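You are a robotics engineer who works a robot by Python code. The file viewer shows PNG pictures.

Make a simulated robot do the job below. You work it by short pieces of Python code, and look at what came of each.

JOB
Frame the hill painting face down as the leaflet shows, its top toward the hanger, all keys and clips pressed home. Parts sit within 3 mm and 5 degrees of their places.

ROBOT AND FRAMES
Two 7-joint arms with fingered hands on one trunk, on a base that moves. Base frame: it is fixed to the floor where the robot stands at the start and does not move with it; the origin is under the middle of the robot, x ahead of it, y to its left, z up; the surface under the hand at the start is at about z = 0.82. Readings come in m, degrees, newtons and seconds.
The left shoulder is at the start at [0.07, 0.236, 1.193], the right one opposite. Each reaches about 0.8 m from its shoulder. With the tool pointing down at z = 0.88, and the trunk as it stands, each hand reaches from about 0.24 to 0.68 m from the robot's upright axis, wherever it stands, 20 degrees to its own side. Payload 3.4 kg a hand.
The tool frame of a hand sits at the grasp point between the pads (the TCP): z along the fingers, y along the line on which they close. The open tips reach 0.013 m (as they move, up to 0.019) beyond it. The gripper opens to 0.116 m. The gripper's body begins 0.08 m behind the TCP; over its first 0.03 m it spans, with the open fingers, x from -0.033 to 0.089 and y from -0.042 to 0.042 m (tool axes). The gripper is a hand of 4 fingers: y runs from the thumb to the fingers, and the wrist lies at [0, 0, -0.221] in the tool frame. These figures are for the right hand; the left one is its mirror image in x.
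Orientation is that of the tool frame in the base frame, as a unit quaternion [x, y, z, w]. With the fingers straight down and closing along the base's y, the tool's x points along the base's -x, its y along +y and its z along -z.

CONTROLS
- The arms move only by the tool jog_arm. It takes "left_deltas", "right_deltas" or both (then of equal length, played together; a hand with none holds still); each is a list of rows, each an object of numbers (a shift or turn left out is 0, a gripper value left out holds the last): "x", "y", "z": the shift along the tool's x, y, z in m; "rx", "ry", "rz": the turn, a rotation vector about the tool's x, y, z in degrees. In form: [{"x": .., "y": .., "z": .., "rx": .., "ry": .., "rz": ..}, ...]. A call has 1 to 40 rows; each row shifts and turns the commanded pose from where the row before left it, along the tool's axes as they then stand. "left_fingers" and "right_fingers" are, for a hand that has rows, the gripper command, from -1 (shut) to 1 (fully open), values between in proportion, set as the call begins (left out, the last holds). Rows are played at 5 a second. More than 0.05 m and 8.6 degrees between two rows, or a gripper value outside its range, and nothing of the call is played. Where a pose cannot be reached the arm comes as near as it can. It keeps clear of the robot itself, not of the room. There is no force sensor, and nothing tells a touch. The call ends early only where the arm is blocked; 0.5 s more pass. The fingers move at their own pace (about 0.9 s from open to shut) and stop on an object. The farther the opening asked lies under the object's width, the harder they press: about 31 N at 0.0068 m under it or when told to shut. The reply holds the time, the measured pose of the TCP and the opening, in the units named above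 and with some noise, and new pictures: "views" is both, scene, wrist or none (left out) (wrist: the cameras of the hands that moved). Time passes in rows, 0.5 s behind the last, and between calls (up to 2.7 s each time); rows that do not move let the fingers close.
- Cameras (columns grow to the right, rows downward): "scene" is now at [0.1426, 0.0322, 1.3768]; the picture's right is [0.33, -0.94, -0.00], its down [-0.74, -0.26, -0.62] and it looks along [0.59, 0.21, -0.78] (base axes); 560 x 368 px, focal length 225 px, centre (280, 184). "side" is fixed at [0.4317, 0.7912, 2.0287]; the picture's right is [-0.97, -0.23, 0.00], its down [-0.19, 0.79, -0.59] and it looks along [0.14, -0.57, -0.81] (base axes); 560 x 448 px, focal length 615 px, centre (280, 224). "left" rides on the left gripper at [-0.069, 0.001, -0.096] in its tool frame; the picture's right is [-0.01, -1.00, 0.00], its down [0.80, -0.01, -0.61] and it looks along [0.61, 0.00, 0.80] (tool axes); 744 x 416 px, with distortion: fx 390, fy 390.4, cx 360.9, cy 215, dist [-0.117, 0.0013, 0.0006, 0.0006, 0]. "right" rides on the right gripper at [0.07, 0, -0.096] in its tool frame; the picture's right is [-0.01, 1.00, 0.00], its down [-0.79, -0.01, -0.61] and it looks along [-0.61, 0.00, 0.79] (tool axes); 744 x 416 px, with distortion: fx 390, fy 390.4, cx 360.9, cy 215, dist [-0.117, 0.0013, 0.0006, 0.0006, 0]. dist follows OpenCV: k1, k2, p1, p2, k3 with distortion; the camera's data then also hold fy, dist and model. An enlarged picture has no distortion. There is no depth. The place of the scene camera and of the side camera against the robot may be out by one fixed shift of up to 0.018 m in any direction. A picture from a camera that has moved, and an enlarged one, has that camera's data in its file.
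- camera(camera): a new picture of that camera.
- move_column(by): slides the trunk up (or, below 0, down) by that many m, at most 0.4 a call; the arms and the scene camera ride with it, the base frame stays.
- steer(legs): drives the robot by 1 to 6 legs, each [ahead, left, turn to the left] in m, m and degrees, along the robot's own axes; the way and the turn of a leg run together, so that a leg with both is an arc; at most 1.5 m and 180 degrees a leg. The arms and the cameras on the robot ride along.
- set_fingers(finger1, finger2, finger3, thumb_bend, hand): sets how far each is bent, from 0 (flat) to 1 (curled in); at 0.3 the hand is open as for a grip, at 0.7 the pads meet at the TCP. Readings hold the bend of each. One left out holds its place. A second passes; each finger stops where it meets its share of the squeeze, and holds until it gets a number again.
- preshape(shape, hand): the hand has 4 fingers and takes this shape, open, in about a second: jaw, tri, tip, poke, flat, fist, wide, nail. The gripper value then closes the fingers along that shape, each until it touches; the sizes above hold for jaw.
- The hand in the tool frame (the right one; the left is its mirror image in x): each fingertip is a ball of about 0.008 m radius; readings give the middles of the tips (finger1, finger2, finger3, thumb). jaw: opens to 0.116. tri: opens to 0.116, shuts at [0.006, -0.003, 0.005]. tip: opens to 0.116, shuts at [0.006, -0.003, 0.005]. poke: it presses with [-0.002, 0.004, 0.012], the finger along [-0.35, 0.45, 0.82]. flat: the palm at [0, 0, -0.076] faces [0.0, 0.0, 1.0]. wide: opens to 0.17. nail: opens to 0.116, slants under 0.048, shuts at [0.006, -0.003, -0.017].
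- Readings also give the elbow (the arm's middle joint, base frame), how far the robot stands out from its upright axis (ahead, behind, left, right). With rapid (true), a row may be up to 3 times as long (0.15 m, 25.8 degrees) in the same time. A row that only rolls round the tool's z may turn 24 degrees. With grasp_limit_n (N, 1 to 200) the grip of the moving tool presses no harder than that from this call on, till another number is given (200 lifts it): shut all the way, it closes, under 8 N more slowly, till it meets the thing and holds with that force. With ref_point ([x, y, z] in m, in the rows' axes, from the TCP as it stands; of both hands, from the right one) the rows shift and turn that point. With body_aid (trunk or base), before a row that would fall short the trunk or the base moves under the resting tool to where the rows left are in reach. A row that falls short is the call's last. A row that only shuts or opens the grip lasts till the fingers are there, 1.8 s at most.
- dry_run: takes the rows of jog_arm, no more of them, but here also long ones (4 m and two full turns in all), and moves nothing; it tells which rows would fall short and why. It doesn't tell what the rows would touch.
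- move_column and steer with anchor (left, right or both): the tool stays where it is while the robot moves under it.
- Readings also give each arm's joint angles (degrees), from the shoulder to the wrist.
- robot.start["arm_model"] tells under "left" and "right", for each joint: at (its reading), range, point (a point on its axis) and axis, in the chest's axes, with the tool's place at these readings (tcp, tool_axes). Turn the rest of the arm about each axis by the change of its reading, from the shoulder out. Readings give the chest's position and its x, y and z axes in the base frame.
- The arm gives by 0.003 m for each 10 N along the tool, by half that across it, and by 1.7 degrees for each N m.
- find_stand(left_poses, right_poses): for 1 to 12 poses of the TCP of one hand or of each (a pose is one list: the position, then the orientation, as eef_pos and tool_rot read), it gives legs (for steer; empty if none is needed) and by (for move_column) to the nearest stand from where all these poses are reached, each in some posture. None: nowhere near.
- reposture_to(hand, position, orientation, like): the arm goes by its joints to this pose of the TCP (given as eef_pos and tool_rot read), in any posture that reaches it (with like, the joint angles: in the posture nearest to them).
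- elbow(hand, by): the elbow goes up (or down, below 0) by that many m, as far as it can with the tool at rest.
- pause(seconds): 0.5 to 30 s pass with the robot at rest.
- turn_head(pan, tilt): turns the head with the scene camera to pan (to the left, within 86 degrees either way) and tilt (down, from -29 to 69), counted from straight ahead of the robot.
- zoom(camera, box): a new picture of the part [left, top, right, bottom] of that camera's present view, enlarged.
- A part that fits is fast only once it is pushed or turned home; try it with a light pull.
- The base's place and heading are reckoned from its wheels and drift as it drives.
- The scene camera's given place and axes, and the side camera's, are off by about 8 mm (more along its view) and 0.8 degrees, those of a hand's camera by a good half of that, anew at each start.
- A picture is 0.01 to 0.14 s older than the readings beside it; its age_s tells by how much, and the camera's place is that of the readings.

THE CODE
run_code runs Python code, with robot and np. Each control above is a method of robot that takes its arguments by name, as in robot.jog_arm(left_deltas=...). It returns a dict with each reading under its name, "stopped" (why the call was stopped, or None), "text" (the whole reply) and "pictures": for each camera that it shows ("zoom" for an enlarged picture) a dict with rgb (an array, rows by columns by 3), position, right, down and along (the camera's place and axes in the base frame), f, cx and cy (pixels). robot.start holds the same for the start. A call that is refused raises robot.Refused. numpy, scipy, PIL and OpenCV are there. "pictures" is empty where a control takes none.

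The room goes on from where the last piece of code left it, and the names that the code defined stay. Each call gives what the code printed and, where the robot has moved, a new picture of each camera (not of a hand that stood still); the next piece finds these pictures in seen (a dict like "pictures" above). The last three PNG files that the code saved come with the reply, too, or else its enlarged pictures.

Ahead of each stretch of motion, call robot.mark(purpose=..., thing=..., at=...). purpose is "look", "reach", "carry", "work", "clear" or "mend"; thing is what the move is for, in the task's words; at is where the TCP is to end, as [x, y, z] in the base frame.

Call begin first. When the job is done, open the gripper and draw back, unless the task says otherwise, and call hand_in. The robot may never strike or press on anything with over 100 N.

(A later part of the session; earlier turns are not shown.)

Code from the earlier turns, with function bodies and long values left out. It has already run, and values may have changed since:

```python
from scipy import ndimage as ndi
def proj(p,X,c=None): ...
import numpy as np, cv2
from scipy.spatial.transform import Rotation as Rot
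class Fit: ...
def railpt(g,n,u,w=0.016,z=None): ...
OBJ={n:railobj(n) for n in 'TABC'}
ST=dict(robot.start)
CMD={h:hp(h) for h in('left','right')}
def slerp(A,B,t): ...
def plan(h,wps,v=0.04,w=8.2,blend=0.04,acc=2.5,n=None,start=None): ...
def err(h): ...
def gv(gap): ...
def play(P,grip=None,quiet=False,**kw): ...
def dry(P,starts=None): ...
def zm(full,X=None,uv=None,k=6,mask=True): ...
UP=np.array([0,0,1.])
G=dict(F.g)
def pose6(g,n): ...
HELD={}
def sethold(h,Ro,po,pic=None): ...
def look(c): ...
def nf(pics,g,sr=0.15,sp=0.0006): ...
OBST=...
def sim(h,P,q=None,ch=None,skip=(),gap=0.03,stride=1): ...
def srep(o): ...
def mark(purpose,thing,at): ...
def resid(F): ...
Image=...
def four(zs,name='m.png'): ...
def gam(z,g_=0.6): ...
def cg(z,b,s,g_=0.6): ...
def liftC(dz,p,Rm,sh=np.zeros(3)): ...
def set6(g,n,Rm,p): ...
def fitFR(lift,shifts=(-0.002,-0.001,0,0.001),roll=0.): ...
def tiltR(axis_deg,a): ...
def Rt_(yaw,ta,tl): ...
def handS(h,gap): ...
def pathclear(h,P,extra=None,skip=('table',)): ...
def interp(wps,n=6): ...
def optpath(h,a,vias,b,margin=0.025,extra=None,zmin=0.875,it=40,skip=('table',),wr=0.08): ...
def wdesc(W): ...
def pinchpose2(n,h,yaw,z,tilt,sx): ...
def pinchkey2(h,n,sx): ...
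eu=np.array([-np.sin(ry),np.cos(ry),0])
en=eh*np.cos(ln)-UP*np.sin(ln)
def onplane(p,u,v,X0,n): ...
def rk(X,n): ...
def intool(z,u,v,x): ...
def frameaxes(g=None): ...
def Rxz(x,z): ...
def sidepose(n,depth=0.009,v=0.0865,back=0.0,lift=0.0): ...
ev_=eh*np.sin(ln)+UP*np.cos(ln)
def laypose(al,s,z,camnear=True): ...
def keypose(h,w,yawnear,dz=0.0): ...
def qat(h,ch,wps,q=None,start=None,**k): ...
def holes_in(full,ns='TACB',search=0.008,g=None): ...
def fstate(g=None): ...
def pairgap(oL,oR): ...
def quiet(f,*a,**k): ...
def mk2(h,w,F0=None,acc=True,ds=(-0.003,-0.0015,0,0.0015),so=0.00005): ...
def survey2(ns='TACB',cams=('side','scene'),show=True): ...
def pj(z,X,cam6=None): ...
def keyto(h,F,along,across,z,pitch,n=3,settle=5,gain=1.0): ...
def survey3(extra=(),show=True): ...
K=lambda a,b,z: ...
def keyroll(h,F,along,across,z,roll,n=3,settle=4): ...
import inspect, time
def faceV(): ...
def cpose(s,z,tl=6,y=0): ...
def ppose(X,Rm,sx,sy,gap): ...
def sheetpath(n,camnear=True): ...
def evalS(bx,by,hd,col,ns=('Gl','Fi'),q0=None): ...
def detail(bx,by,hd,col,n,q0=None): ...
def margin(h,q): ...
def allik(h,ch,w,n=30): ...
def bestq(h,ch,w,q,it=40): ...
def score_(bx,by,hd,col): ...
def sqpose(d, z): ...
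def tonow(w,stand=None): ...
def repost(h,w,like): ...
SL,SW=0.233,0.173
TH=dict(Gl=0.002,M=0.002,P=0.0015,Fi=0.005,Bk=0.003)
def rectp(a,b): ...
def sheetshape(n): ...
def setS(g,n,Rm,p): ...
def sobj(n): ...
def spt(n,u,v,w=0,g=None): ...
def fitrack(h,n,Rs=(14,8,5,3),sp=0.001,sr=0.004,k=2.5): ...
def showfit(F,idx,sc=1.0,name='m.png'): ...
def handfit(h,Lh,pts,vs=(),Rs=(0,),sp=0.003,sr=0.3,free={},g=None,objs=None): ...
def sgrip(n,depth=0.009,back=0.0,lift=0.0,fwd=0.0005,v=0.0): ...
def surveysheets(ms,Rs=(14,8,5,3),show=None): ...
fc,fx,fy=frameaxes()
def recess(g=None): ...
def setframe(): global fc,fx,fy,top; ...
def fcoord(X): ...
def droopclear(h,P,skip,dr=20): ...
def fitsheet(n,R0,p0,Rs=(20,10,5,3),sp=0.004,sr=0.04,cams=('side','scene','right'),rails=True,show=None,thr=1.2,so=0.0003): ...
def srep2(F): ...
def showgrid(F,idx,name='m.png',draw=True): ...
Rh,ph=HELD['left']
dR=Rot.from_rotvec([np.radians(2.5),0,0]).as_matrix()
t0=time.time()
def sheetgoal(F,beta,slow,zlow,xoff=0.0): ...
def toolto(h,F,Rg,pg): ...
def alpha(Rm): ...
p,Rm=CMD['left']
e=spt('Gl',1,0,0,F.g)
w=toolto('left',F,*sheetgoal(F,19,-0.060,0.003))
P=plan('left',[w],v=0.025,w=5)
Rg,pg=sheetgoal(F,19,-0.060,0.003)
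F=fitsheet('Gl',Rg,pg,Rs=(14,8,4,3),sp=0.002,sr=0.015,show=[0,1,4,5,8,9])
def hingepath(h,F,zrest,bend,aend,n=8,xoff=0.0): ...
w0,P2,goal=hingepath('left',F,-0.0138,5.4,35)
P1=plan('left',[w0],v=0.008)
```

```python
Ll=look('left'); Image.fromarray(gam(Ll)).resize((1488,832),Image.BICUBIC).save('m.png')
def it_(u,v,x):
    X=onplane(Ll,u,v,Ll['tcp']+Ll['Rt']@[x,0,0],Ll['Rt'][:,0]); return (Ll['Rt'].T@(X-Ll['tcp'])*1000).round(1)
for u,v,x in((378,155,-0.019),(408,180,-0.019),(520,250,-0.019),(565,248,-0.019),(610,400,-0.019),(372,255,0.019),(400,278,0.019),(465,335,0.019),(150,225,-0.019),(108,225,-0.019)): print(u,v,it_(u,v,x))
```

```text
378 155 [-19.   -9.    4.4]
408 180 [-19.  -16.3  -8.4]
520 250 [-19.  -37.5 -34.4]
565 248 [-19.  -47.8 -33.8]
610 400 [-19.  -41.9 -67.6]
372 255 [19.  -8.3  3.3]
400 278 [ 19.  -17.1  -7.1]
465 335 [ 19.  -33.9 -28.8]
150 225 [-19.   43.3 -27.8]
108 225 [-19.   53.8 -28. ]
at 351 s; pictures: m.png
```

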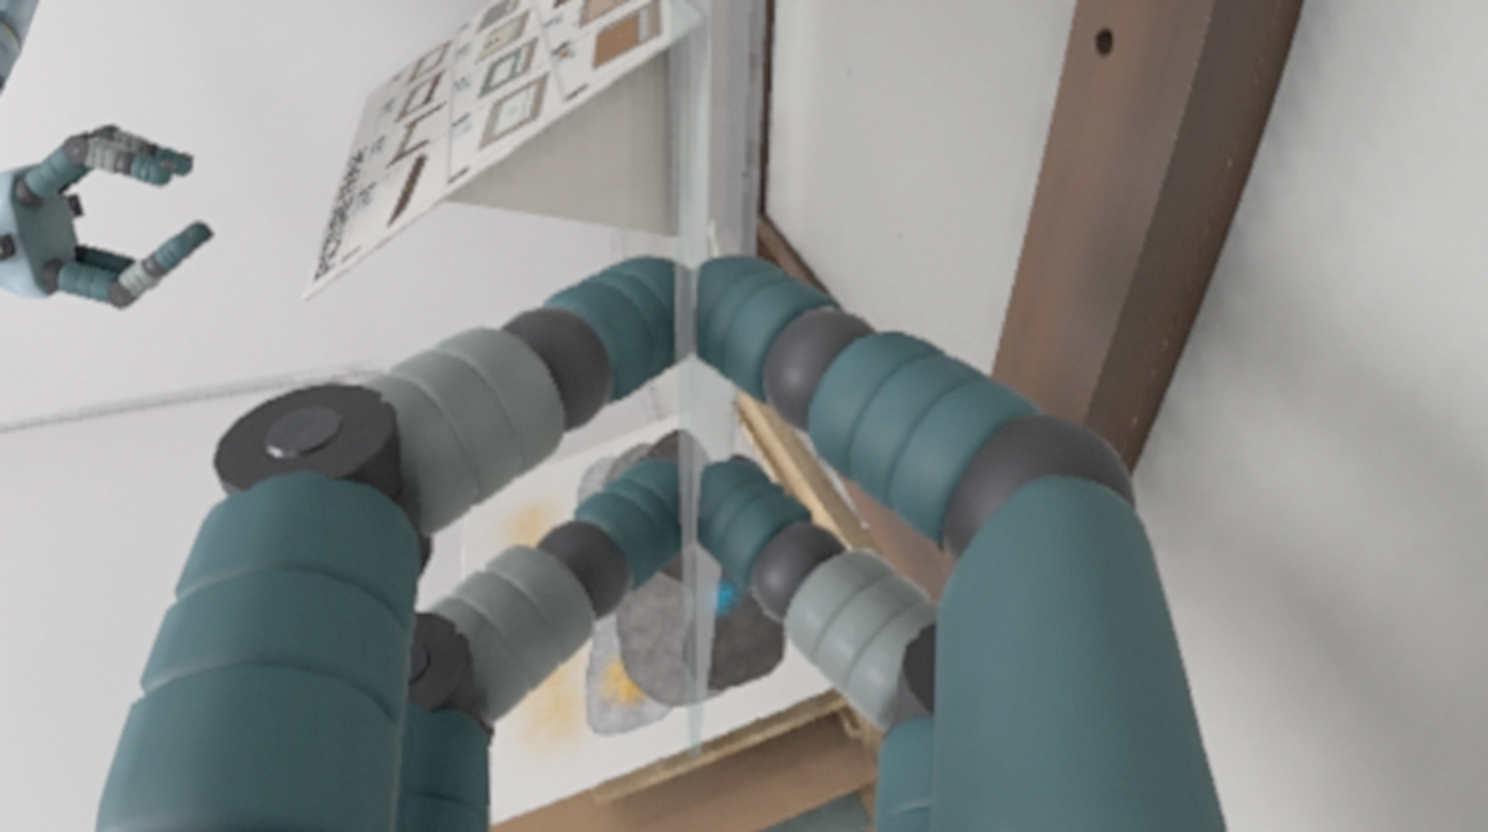

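```python
play({'left':P1},quiet=True); print(err('left'))
play({'left':P2},quiet=True,grasp_limit_n=8); print(err('left'),ST['left_fingertips'],ST['time_s'])
F=fitsheet('Gl',*goal,Rs=(14,8,4,3),sp=0.002,sr=0.01,show=[0,1,2,3,4,5,6,7,8])
```

```text
(array([ 0.3724, -1.498 , -1.4635]), array([0.1917, 0.0136, 0.3928]))
(array([ 1.887 , -1.2488,  0.4092]), array([-0.3232, -0.0008,  0.1032])) [[-0.0186, 0.0057, 0.0027], [0.019, 0.0055, 0.0029], [0.0192, -0.0078, 0.0049], [-0.0185, -0.0088, 0.0043]] 354.3
{'NL': [-86.2, 172.4, 7.6], 'FL': [86.8, 172.2, 7.6], 'NR': [-86.4, -59.6, -13.5], 'FR': [86.6, -59.8, -13.6]} slope 5.2 yaw -0.06 roll -0.01
   [('si', 91, 0.28), ('si', 89, 0.3), ('si', 62, 0.33), ('si', 64, 0.84), ('sc', 88, 0.57), ('sc', 84, 0.72), ('sc', 78, 0.69), ('sc', 79, 0.86), ('ri', 79, 0.38), ('ri', 70, 0.4), ('ri', 70, 0.39), ('ri', 65, 0.31)]
at 354 s; pictures: scene, left, side, t.png, m.png
```

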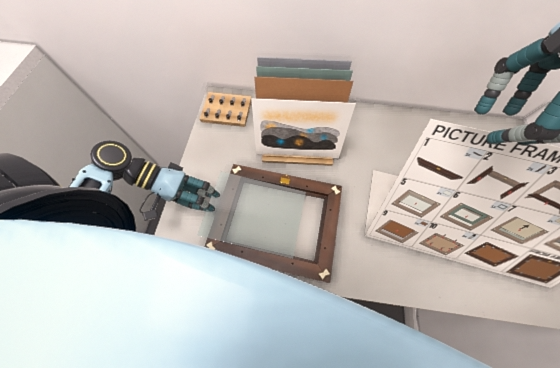

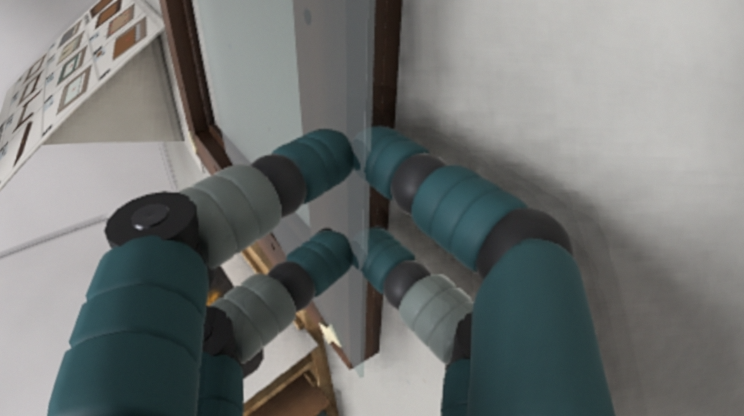

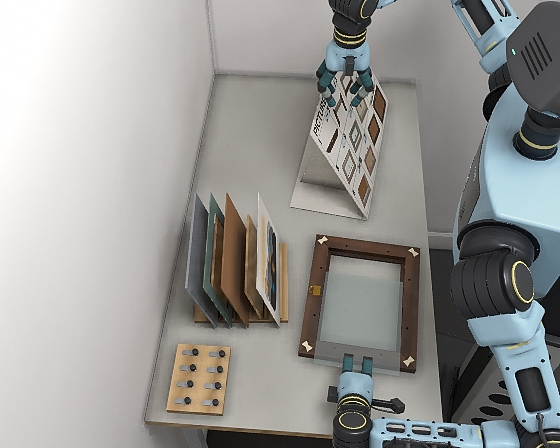

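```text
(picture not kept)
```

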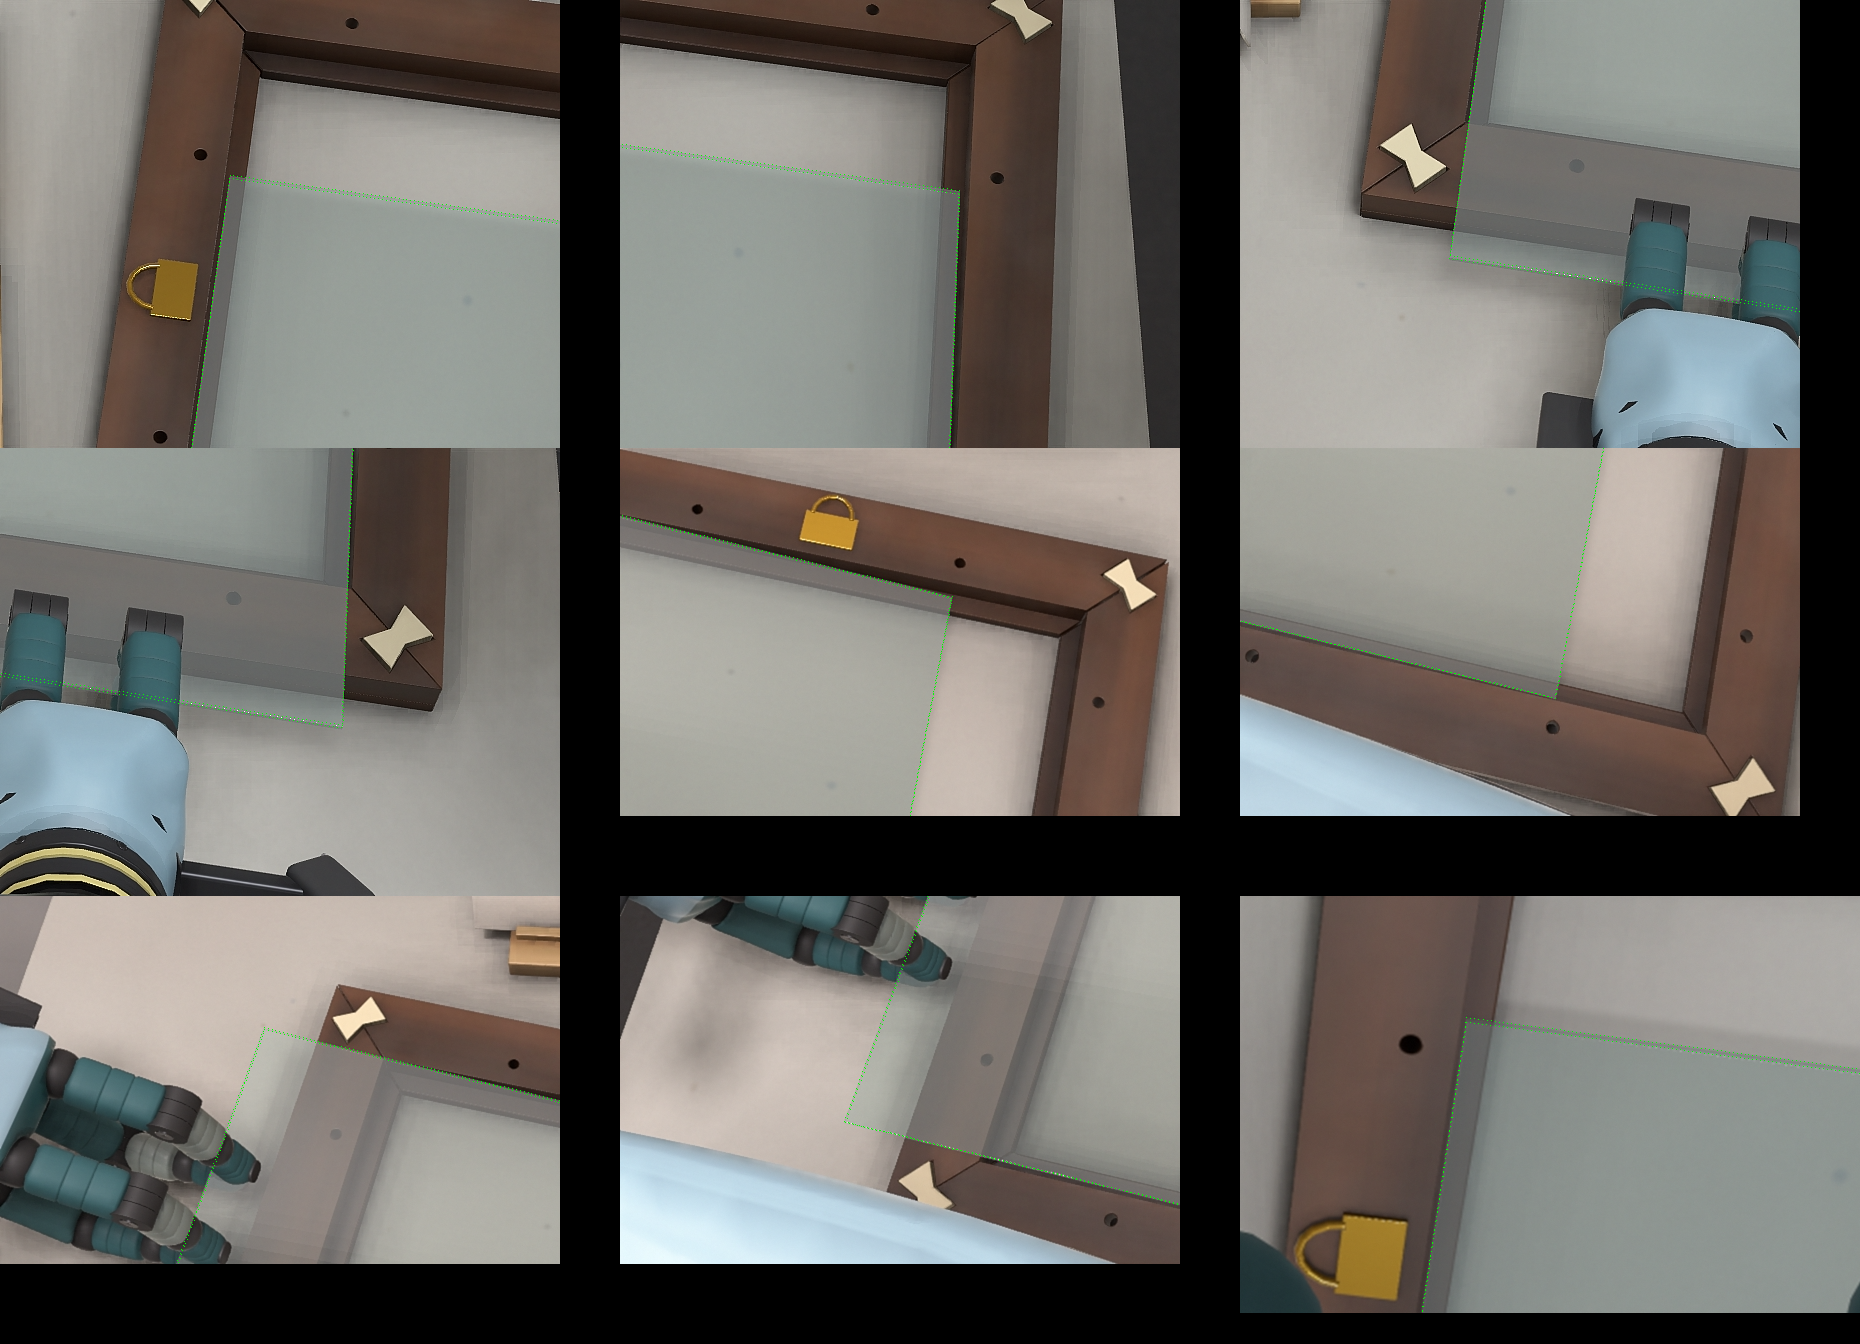

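```python
GAP=0.014
def pushpose(al,sb,zb,camnear=True,x=0.0):
    Rm=laypose(al,0,0,camnear)[1]; sy=-np.sign(Rm[2,1]); return fc+fx*x+fy*sb+UP*zb-Rm@[0,sy*(0.008+GAP/2),0.005],Rm
p,Rm=CMD['left']
P=[(p,Rm),pushpose(37,0.177,-0.0062),pushpose(41,0.183,-0.002),pushpose(45,0.1845,0.005),pushpose(48,0.183,0.0088),pushpose(48,0.183,0.0088)]
print([fcoord(a).tolist() for a,_ in P]); Pp=plan('left',[pushpose(48,0.1215,0.0088)],v=0.016,start=P[-1]); print(dry({'left':P+Pp}),srep(sim('left',P+Pp,gap=0.002,skip=('sGl',))))
mark('work','glass (slide into the frame)',Pp[-1][0].tolist())
play({'left':P},{'left':gv(GAP)},quiet=True,grasp_limit_n=31); print(err('left'),ST['left_fingertips'])
def railfit(h,Rs=(14,8,4,3),k=2.5,occ=()):
    Lh=look(h); vs=[]
    for X in[railpt(G,'A',u,w) for u,w in((0.055,0.012),(0.0,0.012),(-0.05,0.012),(-0.1,0.012))]+[railpt(G,'T',0.0),railpt(G,'T',-0.1)]:
        u,v=proj(Lh,X)[0]
        if (X-Lh['position'])@Lh['along']>0.03 and 0<u<744 and 0<v<416: z=zm(Lh,X,k=k); z['occ']=list(occ); vs.append((z,list('TACB')))
    return handfit(h,Lh,[],vs,Rs=Rs,sp=0.002,sr=0.25)
Fh=railfit('left'); showgrid(Fh,range(6),draw=False); four([np.array(Fh.draw(z,n_,scale=1)) for z,n_ in Fh.vs])
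T=np.array(ST['left_fingertips']); print('lower balls',[fcoord(Fh.t+Fh.Rt@T[i]).tolist() for i in(2,3)])
```

```text
[[1.0, 167.0, 9.6], [0.0, 172.0, 8.8], [0.0, 176.9, 12.6], [0.0, 177.4, 19.1], [0.0, 175.2, 22.6], [0.0, 175.2, 22.6]]
every row is in reach ({'e': 0.0, 'lim': 7.881, 'table': -0.002}, [-47.0, 24.0, 19.0, 136.0, 72.0, -82.0, -78.0])
(array([ 1.3101, -0.4925,  0.4753]), array([ 0.1228, -0.0075,  0.3045])) [[-0.0186, 0.0144, 0.0056], [0.0194, 0.0149, 0.0047], [0.0195, -0.0151, 0.0048], [-0.0189, -0.0158, 0.005]]
true-cmd [ 0.67 -0.95  0.42] [ 0.05 -0.02  0.19] true-read [-0.64 -0.46 -0.05] [-0.07 -0.01 -0.11] [('le', 'T', 36, 0.32), ('le', 'A', 44, 0.13), ('le', 'T', 56, 0.55), ('le', 'A', 84, 0.17), ('le', 'T', 48, 0.58), ('le', 'A', 76, 0.15), ('le', 'T', 107, 0.56), ('le', 'A', 33, 0.11), ('le', 'C', 27, 0.42), ('le', 'T', 88, 0.34), ('le', 'A', 7, 0.18), ('le', 'C', 87, 0.27)]
lower balls [[20.1, 182.3, 9.3], [-18.3, 182.5, 8.7]]
at 356 s; pictures: scene, left, side, t.png, m.png
```

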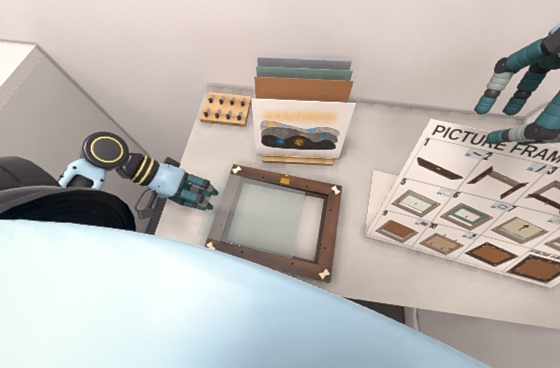

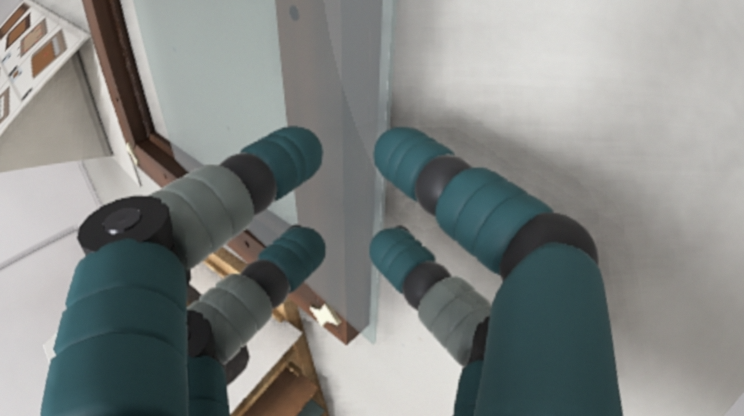

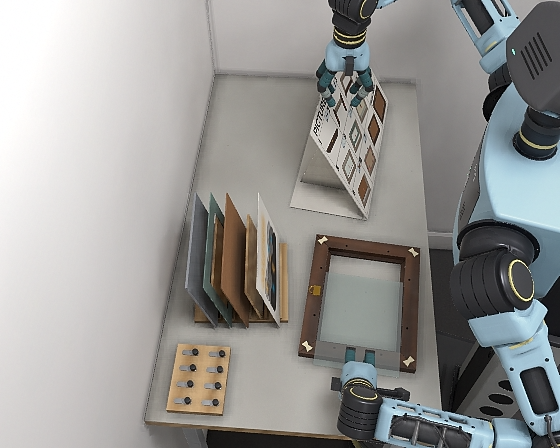

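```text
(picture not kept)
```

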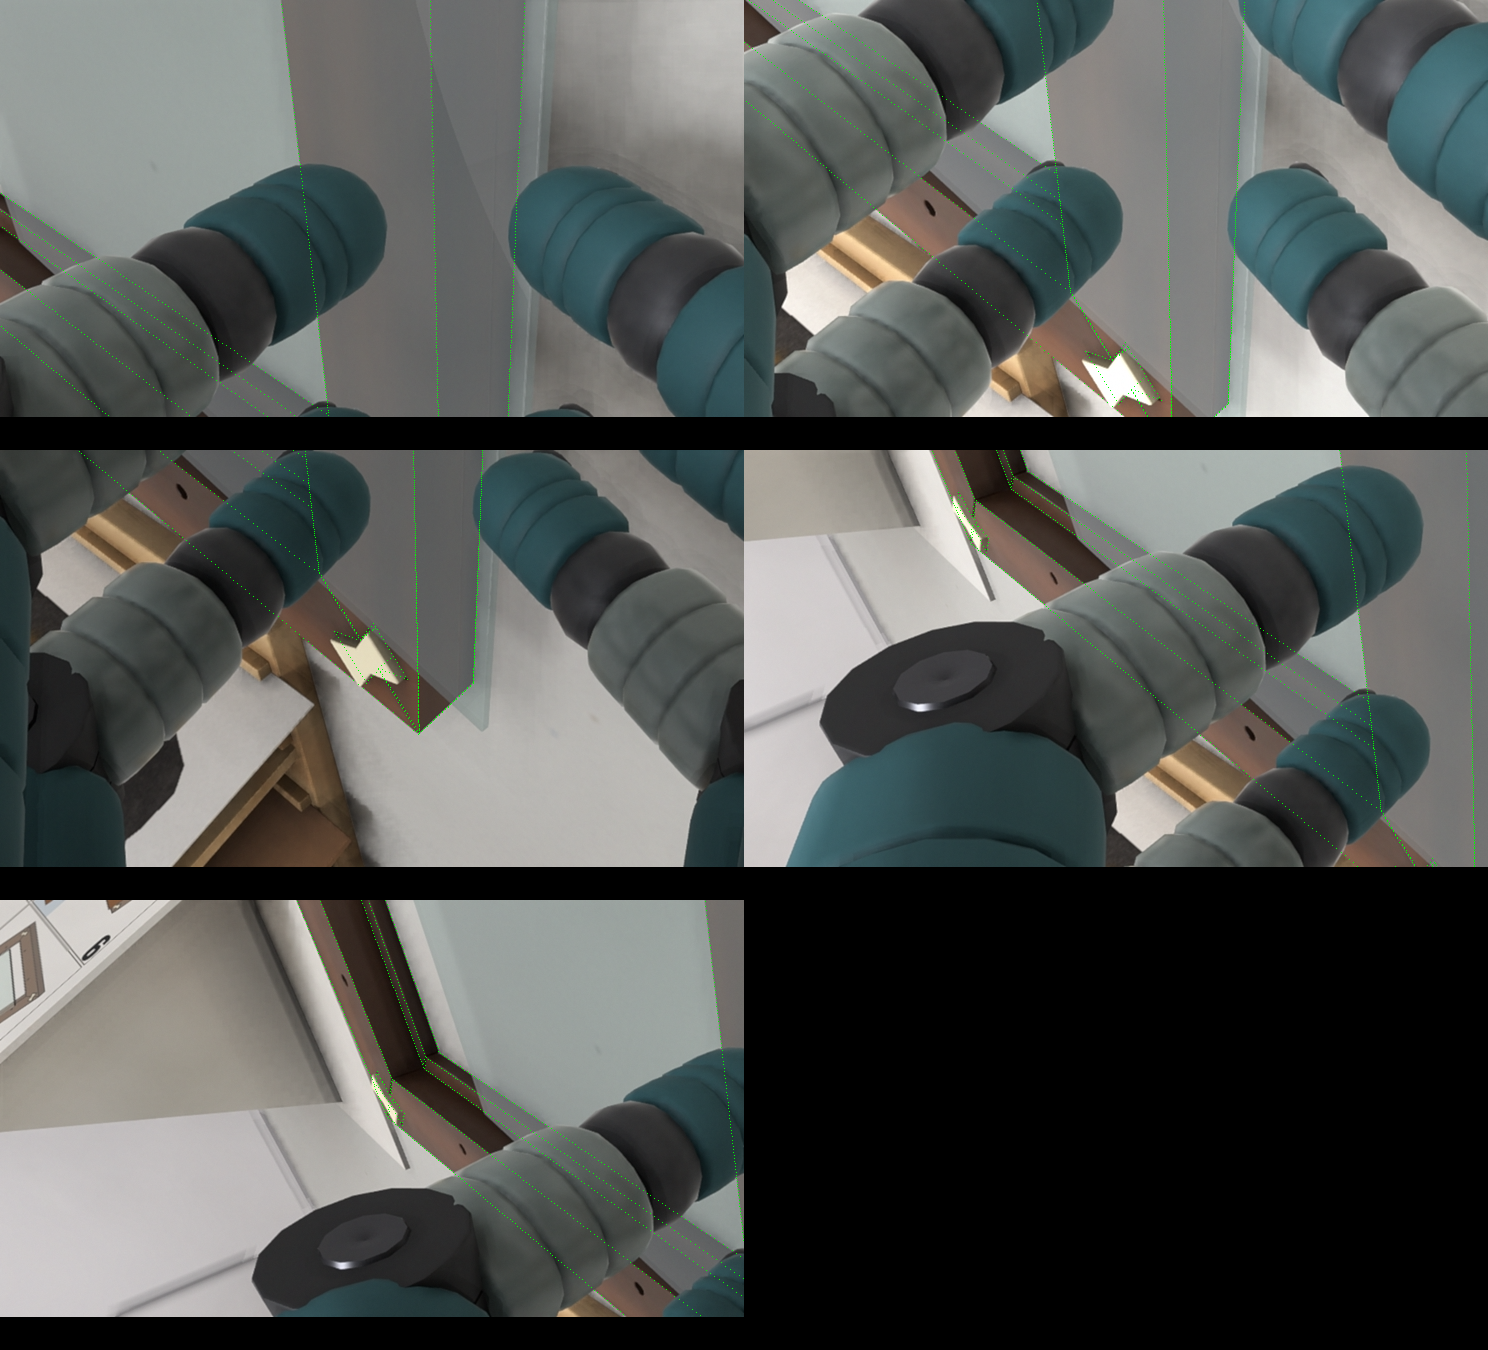

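```python
CMD['left']=(Fh.t,Fh.Rt)
Pp=plan('left',[pushpose(48,0.1215,0.0086)],v=0.013,acc=3); print(len(Pp))
play({'left':Pp},quiet=True); print(err('left'),ST['left_fingertips'],ST['left_joint angles'])
Rg,pg=sheetgoal(F,0,-0.1155,-0.0136)
F=fitsheet('Gl',Rg,pg,Rs=(10,6,4,3),sp=0.002,sr=0.01); showgrid(F,range(9),draw=False)
```

```text
8
(array([ 1.1373, -0.8345, -1.3247]), array([ 0.1243, -0.0485,  0.1977])) [[-0.0186, 0.0144, 0.0056], [0.0194, 0.0149, 0.0047], [0.0195, -0.0151, 0.0048], [-0.0192, -0.0156, 0.0045]] [-46.4, 24.6, 18.6, 135.7, 71.0, -81.6, -77.9]
{'NL': [-86.7, 117.8, -13.4], 'FL': [86.3, 117.8, -13.6], 'NR': [-86.7, -115.2, -11.7], 'FR': [86.3, -115.2, -11.8]} slope -0.4 yaw -0.01 roll -0.05
   [('si', 90, 0.25), ('si', 90, 0.49), ('si', 32, 0.3), ('si', 34, 0.67), ('sc', 87, 0.45), ('sc', 82, 0.54), ('sc', 83, 0.82), ('sc', 82, 1.11), ('ri', 28, 0.66), ('ri', 14, 1.74), ('ri', 90, 0.63), ('ri', 61, 0.57)]
at 359 s; pictures: scene, left, side, t.png, m.png
```

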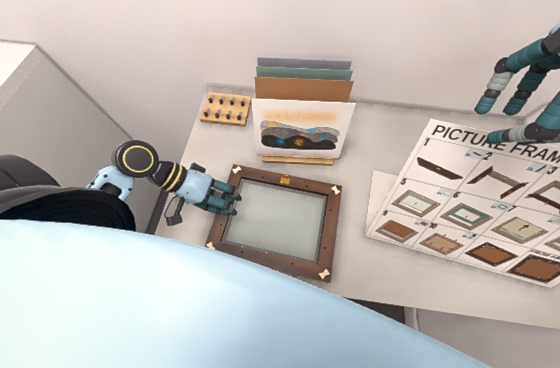

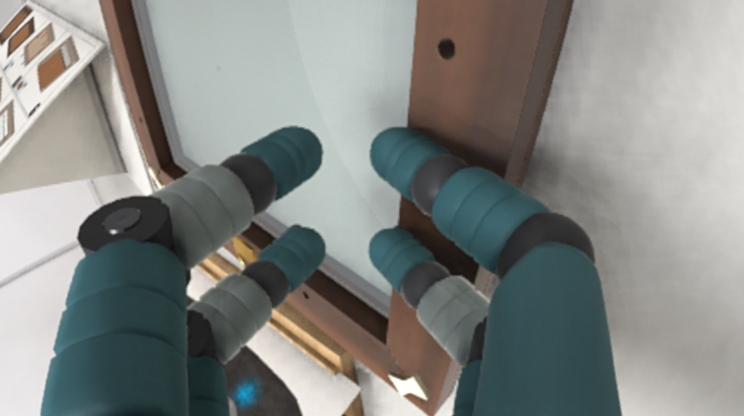

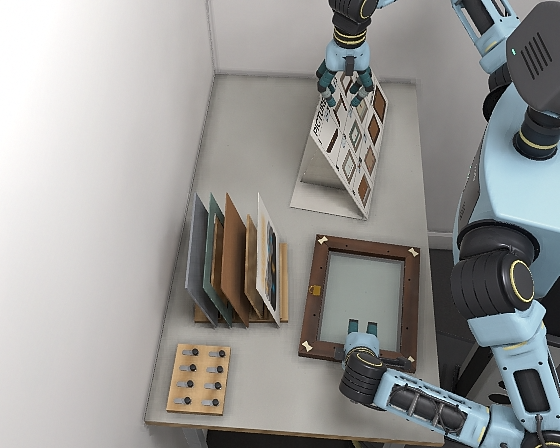

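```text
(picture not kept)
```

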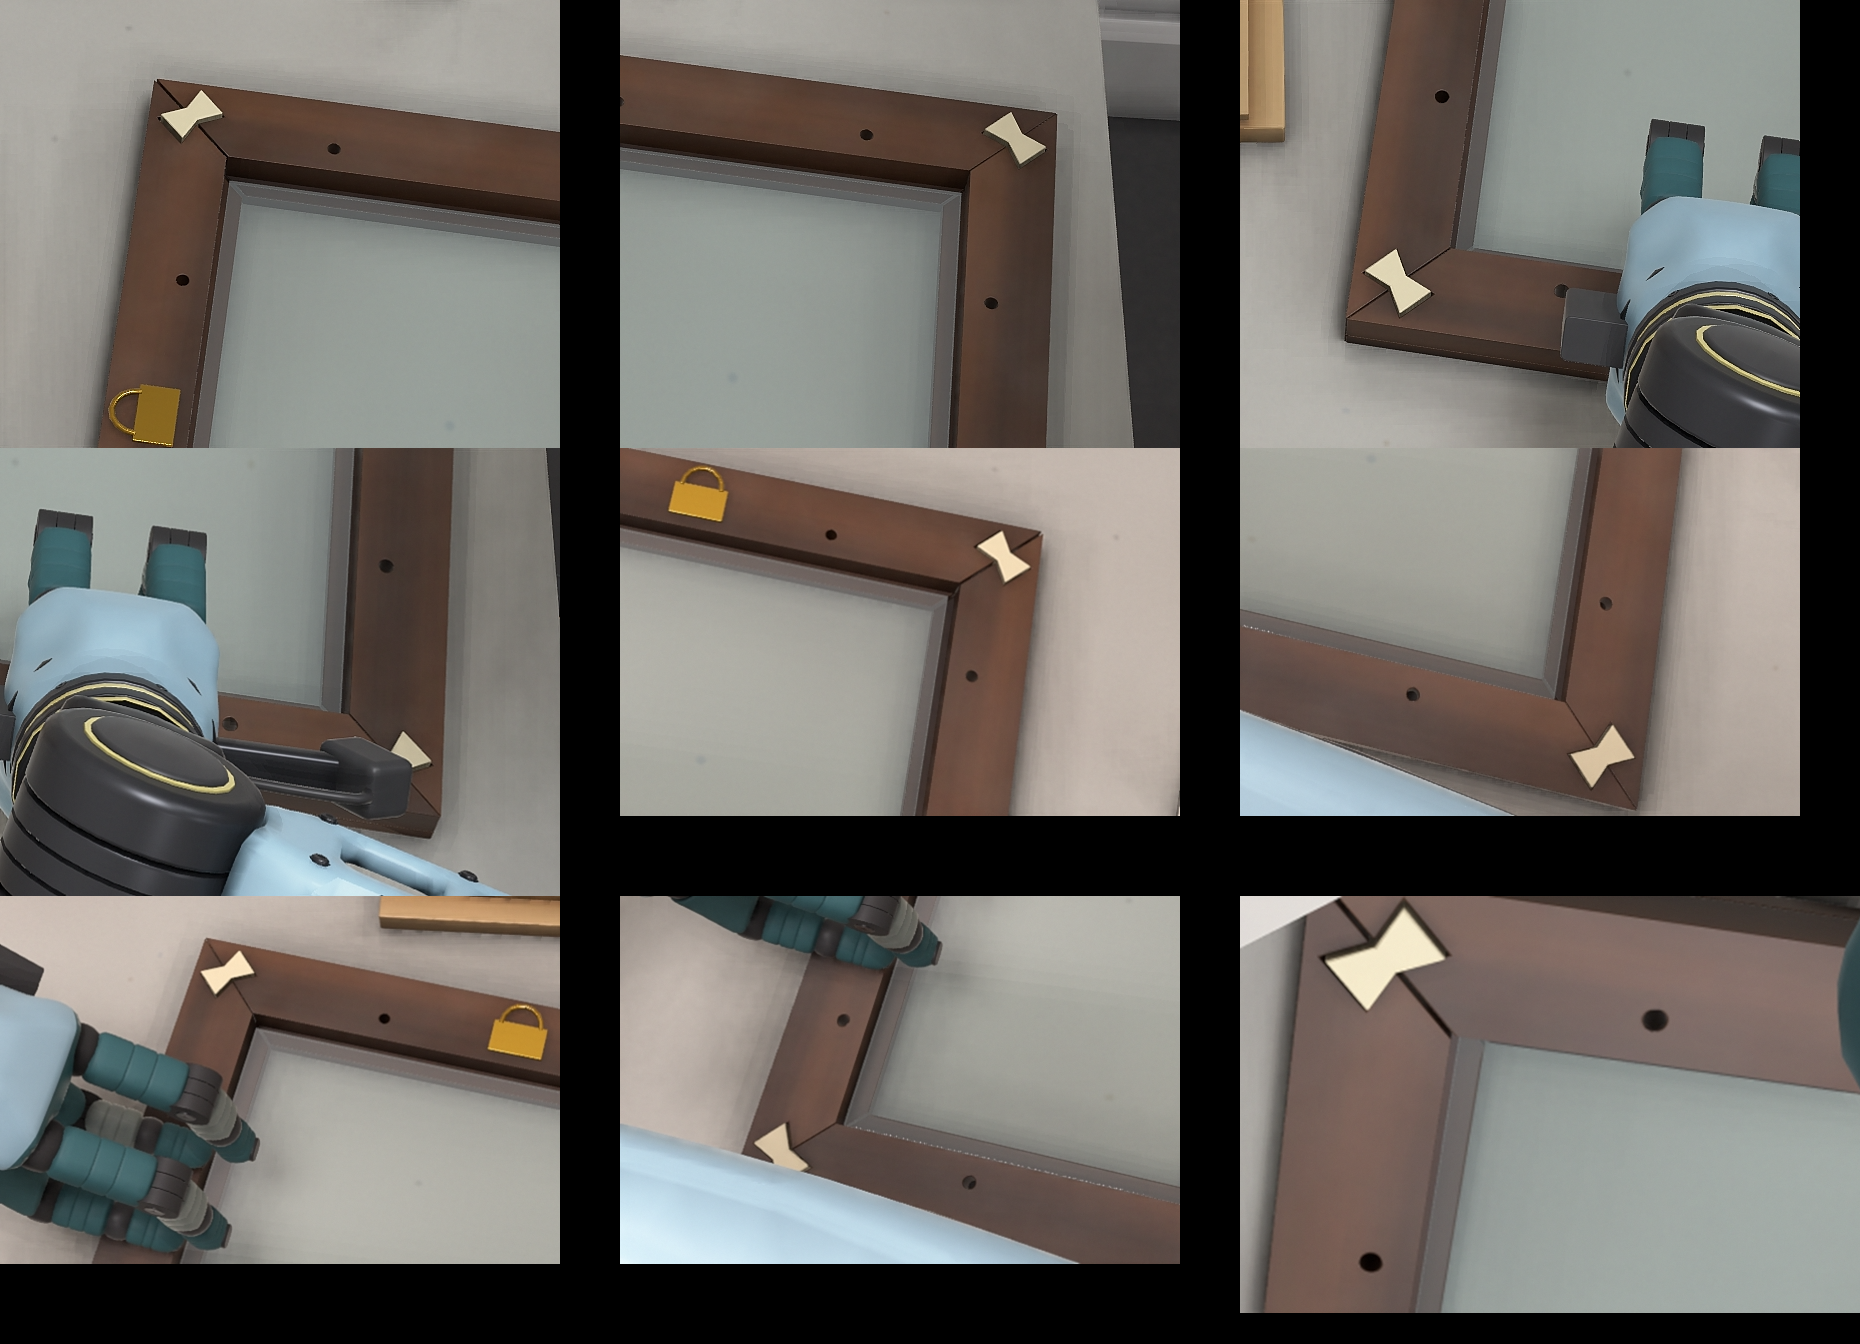

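```python
setS(G,'Gl',*sheetgoal(F,0,-0.1152,-0.0136)); INR=['P','Bk','M','Fi']; OBST.pop('sGl',None)
Fs=surveysheets(INR,show=[0,1,3,4])
survey2(); setframe()
```

```text
P [ 1.1 -0.   0.1] [ 0.8  -0.02  0.13]
Bk [ 0.8 -0.3  1.1] [ 0.79 -0.08 -0.01]
M [0.7 0.9 0.7] [ 0.71 -0.17  0.2 ]
Fi [1.8 0.4 0.6] [1.28 0.01 0.34]
['siT1', 'siT2', 'siA1', 'siA2', 'siC1', 'siC2', 'siB1', 'siB2', 'scT1', 'scT2', 'scA1', 'scC1', 'scC2', 'scB1', 'scB2'] rms mm 0.08 moved [ 0.02 -0.08 -0.    0.13 -0.09 -0.06 -0.    0.03 -0.02 -0.01  0.07 -0.08]
angles T,A,C,B 4.58 4.57 4.4 4.43
{'FL': (0.28, 0.34), 'FR': (0.93, 0.0), 'NL': (0.01, 0.11), 'NR': (0.23, 0.36)}
   A ends off (along T, inward) [[-0.0, 0.4], [-0.0, 0.4]]
   C ends off (along T, inward) [[0.0, 0.7], [-0.7, 0.7]]
   B ends off (along T, inward) [[-0.1, 0.3], [-0.1, 1.1]]
recess {'FL': [88.2, 118.3], 'FR': [88.5, -118.3], 'NL': [-88.2, 118.0], 'NR': [-88.5, -118.0]} [0.4192 0.0964 0.8402]
at 359 s; pictures: m.png, t.png
```

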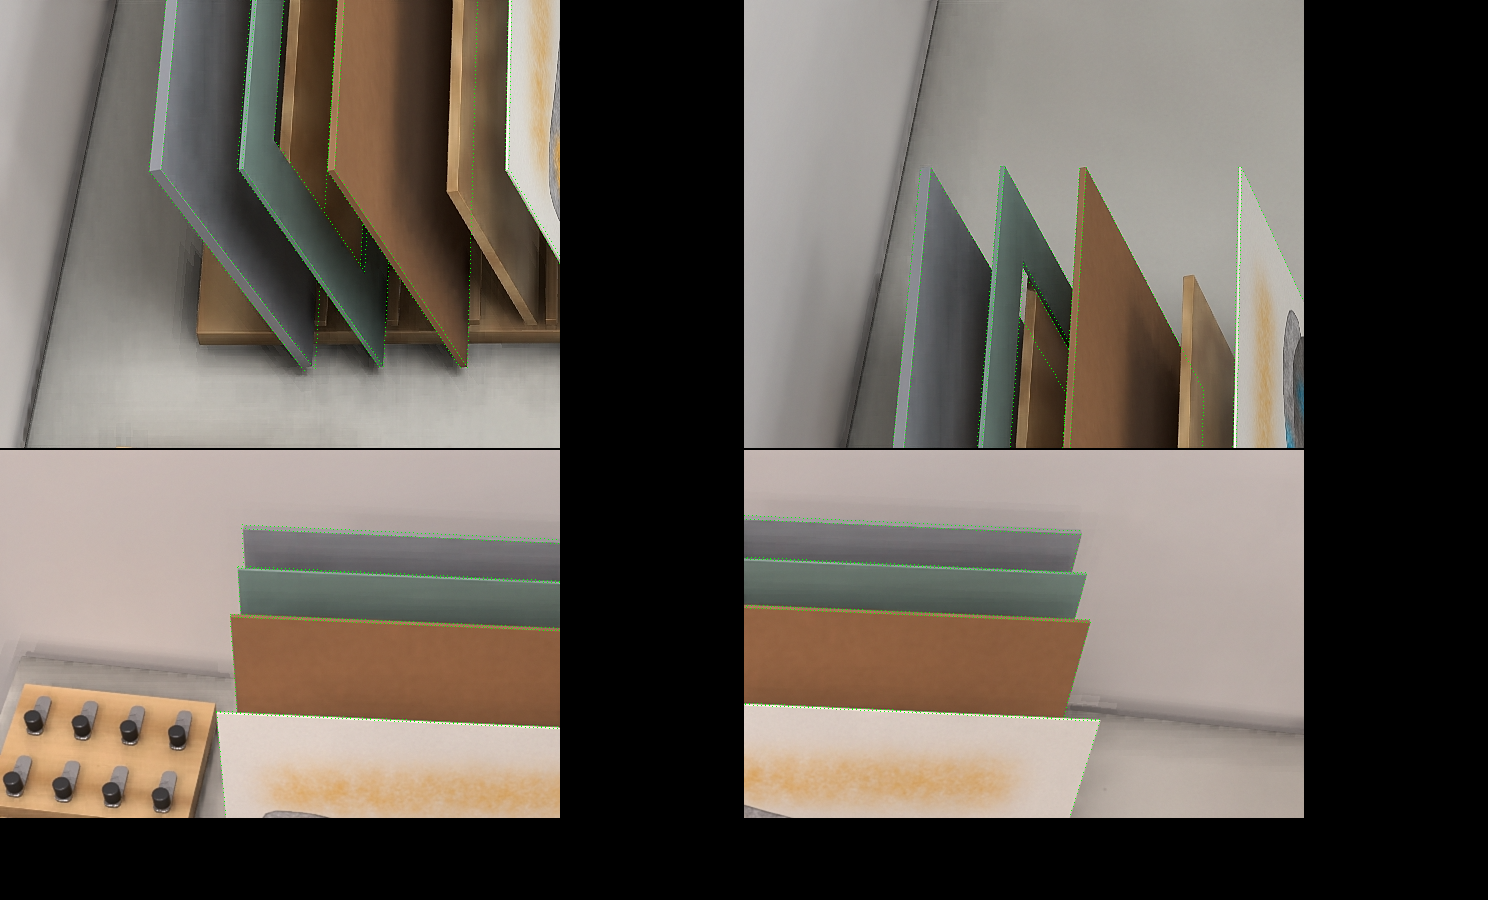

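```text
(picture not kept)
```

```python
for n in INR: setS(G,n,*pose6(Fs.g,'s'+n))
def topick(n,gap,fwd=0.001):
    p,Rm=CMD['left']; w=sgrip(n,back=0.021,fwd=fwd); a=(p+fy*0.02+UP*0.035+fx*0.01,Rm); b=sgrip(n,back=0.055,fwd=fwd+0.02,lift=0.003); c=sgrip(n,back=0.036,fwd=fwd)
    m=((a[0]+b[0])/2+fy*0.025+UP*0.015,slerp(Rm,b[1],0.55))
    P=plan('left',[a,m,b,c,w],v=0.04,w=8.2,blend=0.02); o=sim('left',P,gap=0.002); S_=handS('left',0.0)
    zmin=min(((S_[8:,:3]@R_.T+p_)[:,2]-S_[8:,3]).min() for p_,R_ in P if p_[0]>0.56)
    print(len(P),srep(o),'lowest over clips',round(zmin,3),dry({'left':P})); return P
P=topick('M',0.008)
```

```text
19 ({'e': 0.0, 'lim': 6.284, 'sP': 0.052, 'sBk': 0.018, 'sM': 0.006, 'sFi': 0.015, 'wall': 0.065, 'table': 0.031}, [20.0, 27.0, 4.0, 52.0, 114.0, -91.0, 2.0]) lowest over clips 0.861 every row is in reach
at 359 s; pictures: scene, side
```

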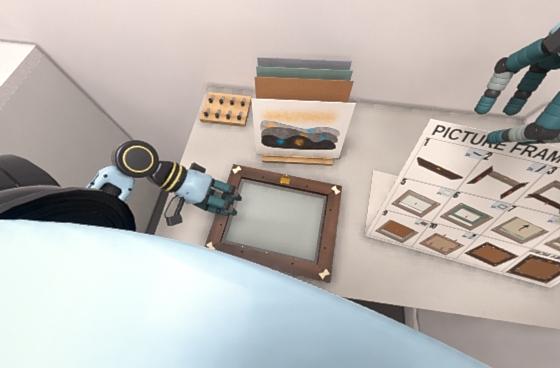

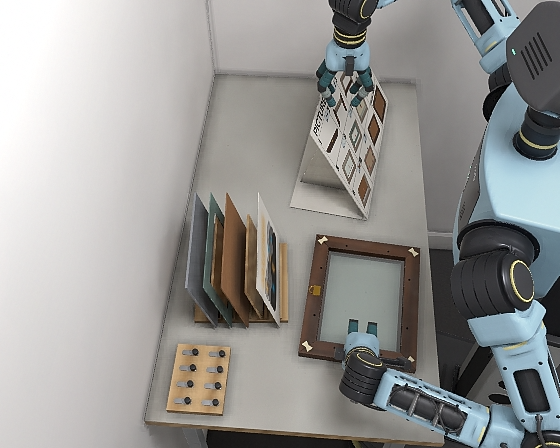

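```python
mark('reach','green mat',sgrip('M')[0].tolist())
play({'left':P+[P[-1]]},{'left':gv(0.008)},quiet=True); print(err('left'),ST['left_fingertips'],ST['left_joint angles'],ST['chest position'])
def lineup(n):
    Ll=look('left'); za=zm(Ll,spt(n,1,0.25),k=2.5,mask=False); zb=zm(Ll,spt(n,1,-0.6),k=2.5,mask=False); D=look('side'); S=look('scene'); X=spt(n,1,0)
    g=dict(G); nf([Ll],g)
    for i in range(3): g[f"n{Ll['pid']}_{i+3}"]=(CMD['left'][0]-Ll['tcp'])[i]
    Fv=Fit(g,{},OBJ,[]); ns=['s'+m for m in INR]
    four([np.array(Fv.draw(za,ns,scale=1)),np.array(Fv.draw(zb,ns,scale=1)),zm(D,X+eu*0.03,k=6,mask=False),zm(S,X+eu*0.03,k=6,mask=False)]); return Ll,za,zb
Ll,za,zb=lineup('M')
```

```text
(array([-1.8389, -1.3155, -0.9894]), array([-0.026 ,  0.0002, -0.2783])) [[-0.0191, 0.0114, 0.0036], [0.0189, 0.0117, 0.0051], [0.0185, -0.0124, 0.005], [-0.019, -0.0117, 0.0041]] [19.5, 26.7, 5.2, 52.7, 113.2, -92.0, 1.9] [0.1588 0.0312 1.2308]
at 363 s; pictures: scene, left, side, t.png, m.png
```

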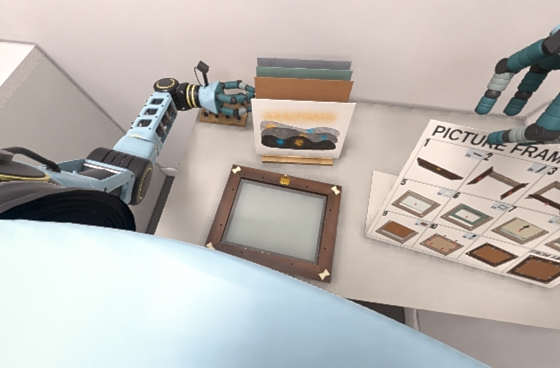

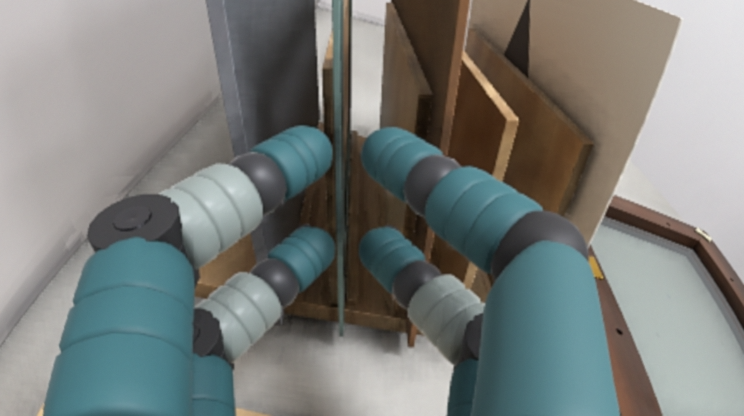

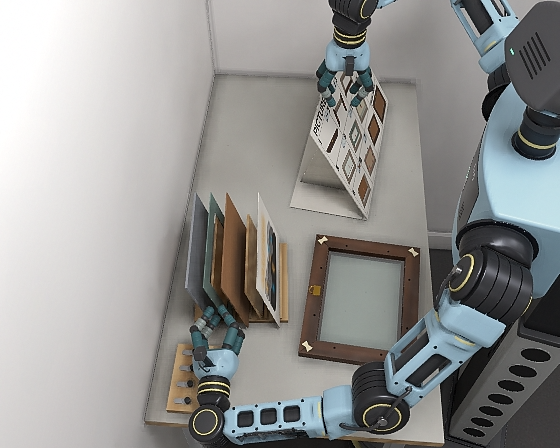

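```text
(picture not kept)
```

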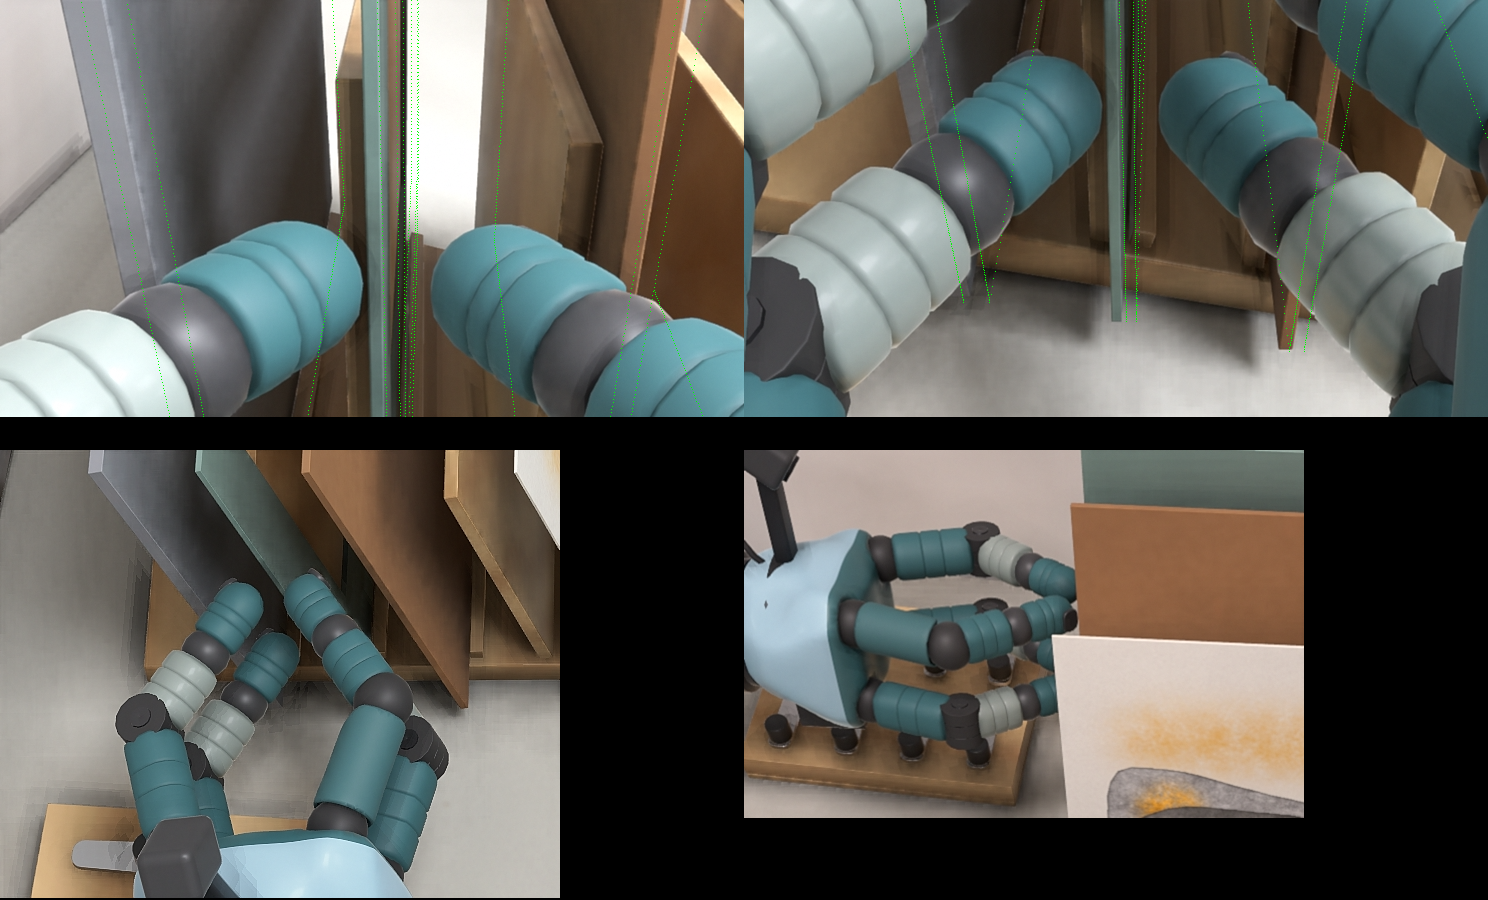

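```python
CMD['left']=(CMD['left'][0]-en*0.0022,CMD['left'][1])
def pinch(n,fwd=0.0007,lim=31,depth=0.009):
    w=sgrip(n,fwd=fwd,depth=depth); P=plan('left',[sgrip(n,back=0.016,fwd=fwd),w],v=0.012,blend=0.002)
    play({'left':P},quiet=True); print(err('left'))
    play({'left':[w]*2},{'left':-1},quiet=True,grasp_limit_n=lim); print(err('left'),ST['left_fingertips'],ST['time_s'])
    Rs_,ps=pose6(G,'s'+n); sethold('left',Rs_,ps+eu*0.001,dict(tcp=w[0],Rt=w[1]))
    mark('carry',NAME[n],laypose(35,0.167,0.85)[0].tolist())
    P=plan('left',[(w[0]+Rs_[:,1]*0.04-en*0.002,w[1])],v=0.02); play({'left':P},quiet=True); print(err('left'),ST['left_fingertips'],ST['time_s'])
    Ll=look('left'); D=look('side'); S=look('scene'); X=spt(n,0,0)+ev_*0.04
    four([Ll,zm(Ll,X+eu*0.11,k=2.5,mask=False),zm(D,X,k=3,mask=False),zm(S,X,k=3,mask=False)])
NAME=dict(M='green mat',P='hill painting',Fi='grey filler',Bk='brown backing')
pinch('M',lim=20)
```

```text
(array([ 2.3486, -0.4931, -2.0589]), array([-0.0826,  0.058 , -0.2085]))
(array([ 2.5496, -0.3951, -1.9589]), array([ 0.0005, -0.2256, -0.2751])) [[-0.0185, 0.0063, 0.0037], [0.0185, 0.0064, 0.004], [0.0191, -0.0058, 0.0043], [-0.0193, -0.0068, 0.0028]] 365.2
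(array([ 2.6106,  0.6947, -1.9605]), array([-0.026 ,  0.0002, -0.2783])) [[-0.0185, 0.0063, 0.0037], [0.0185, 0.0064, 0.004], [0.0191, -0.0058, 0.0043], [-0.0193, -0.0068, 0.0028]] 366.7
at 367 s; pictures: scene, left, side, t.png, m.png
```

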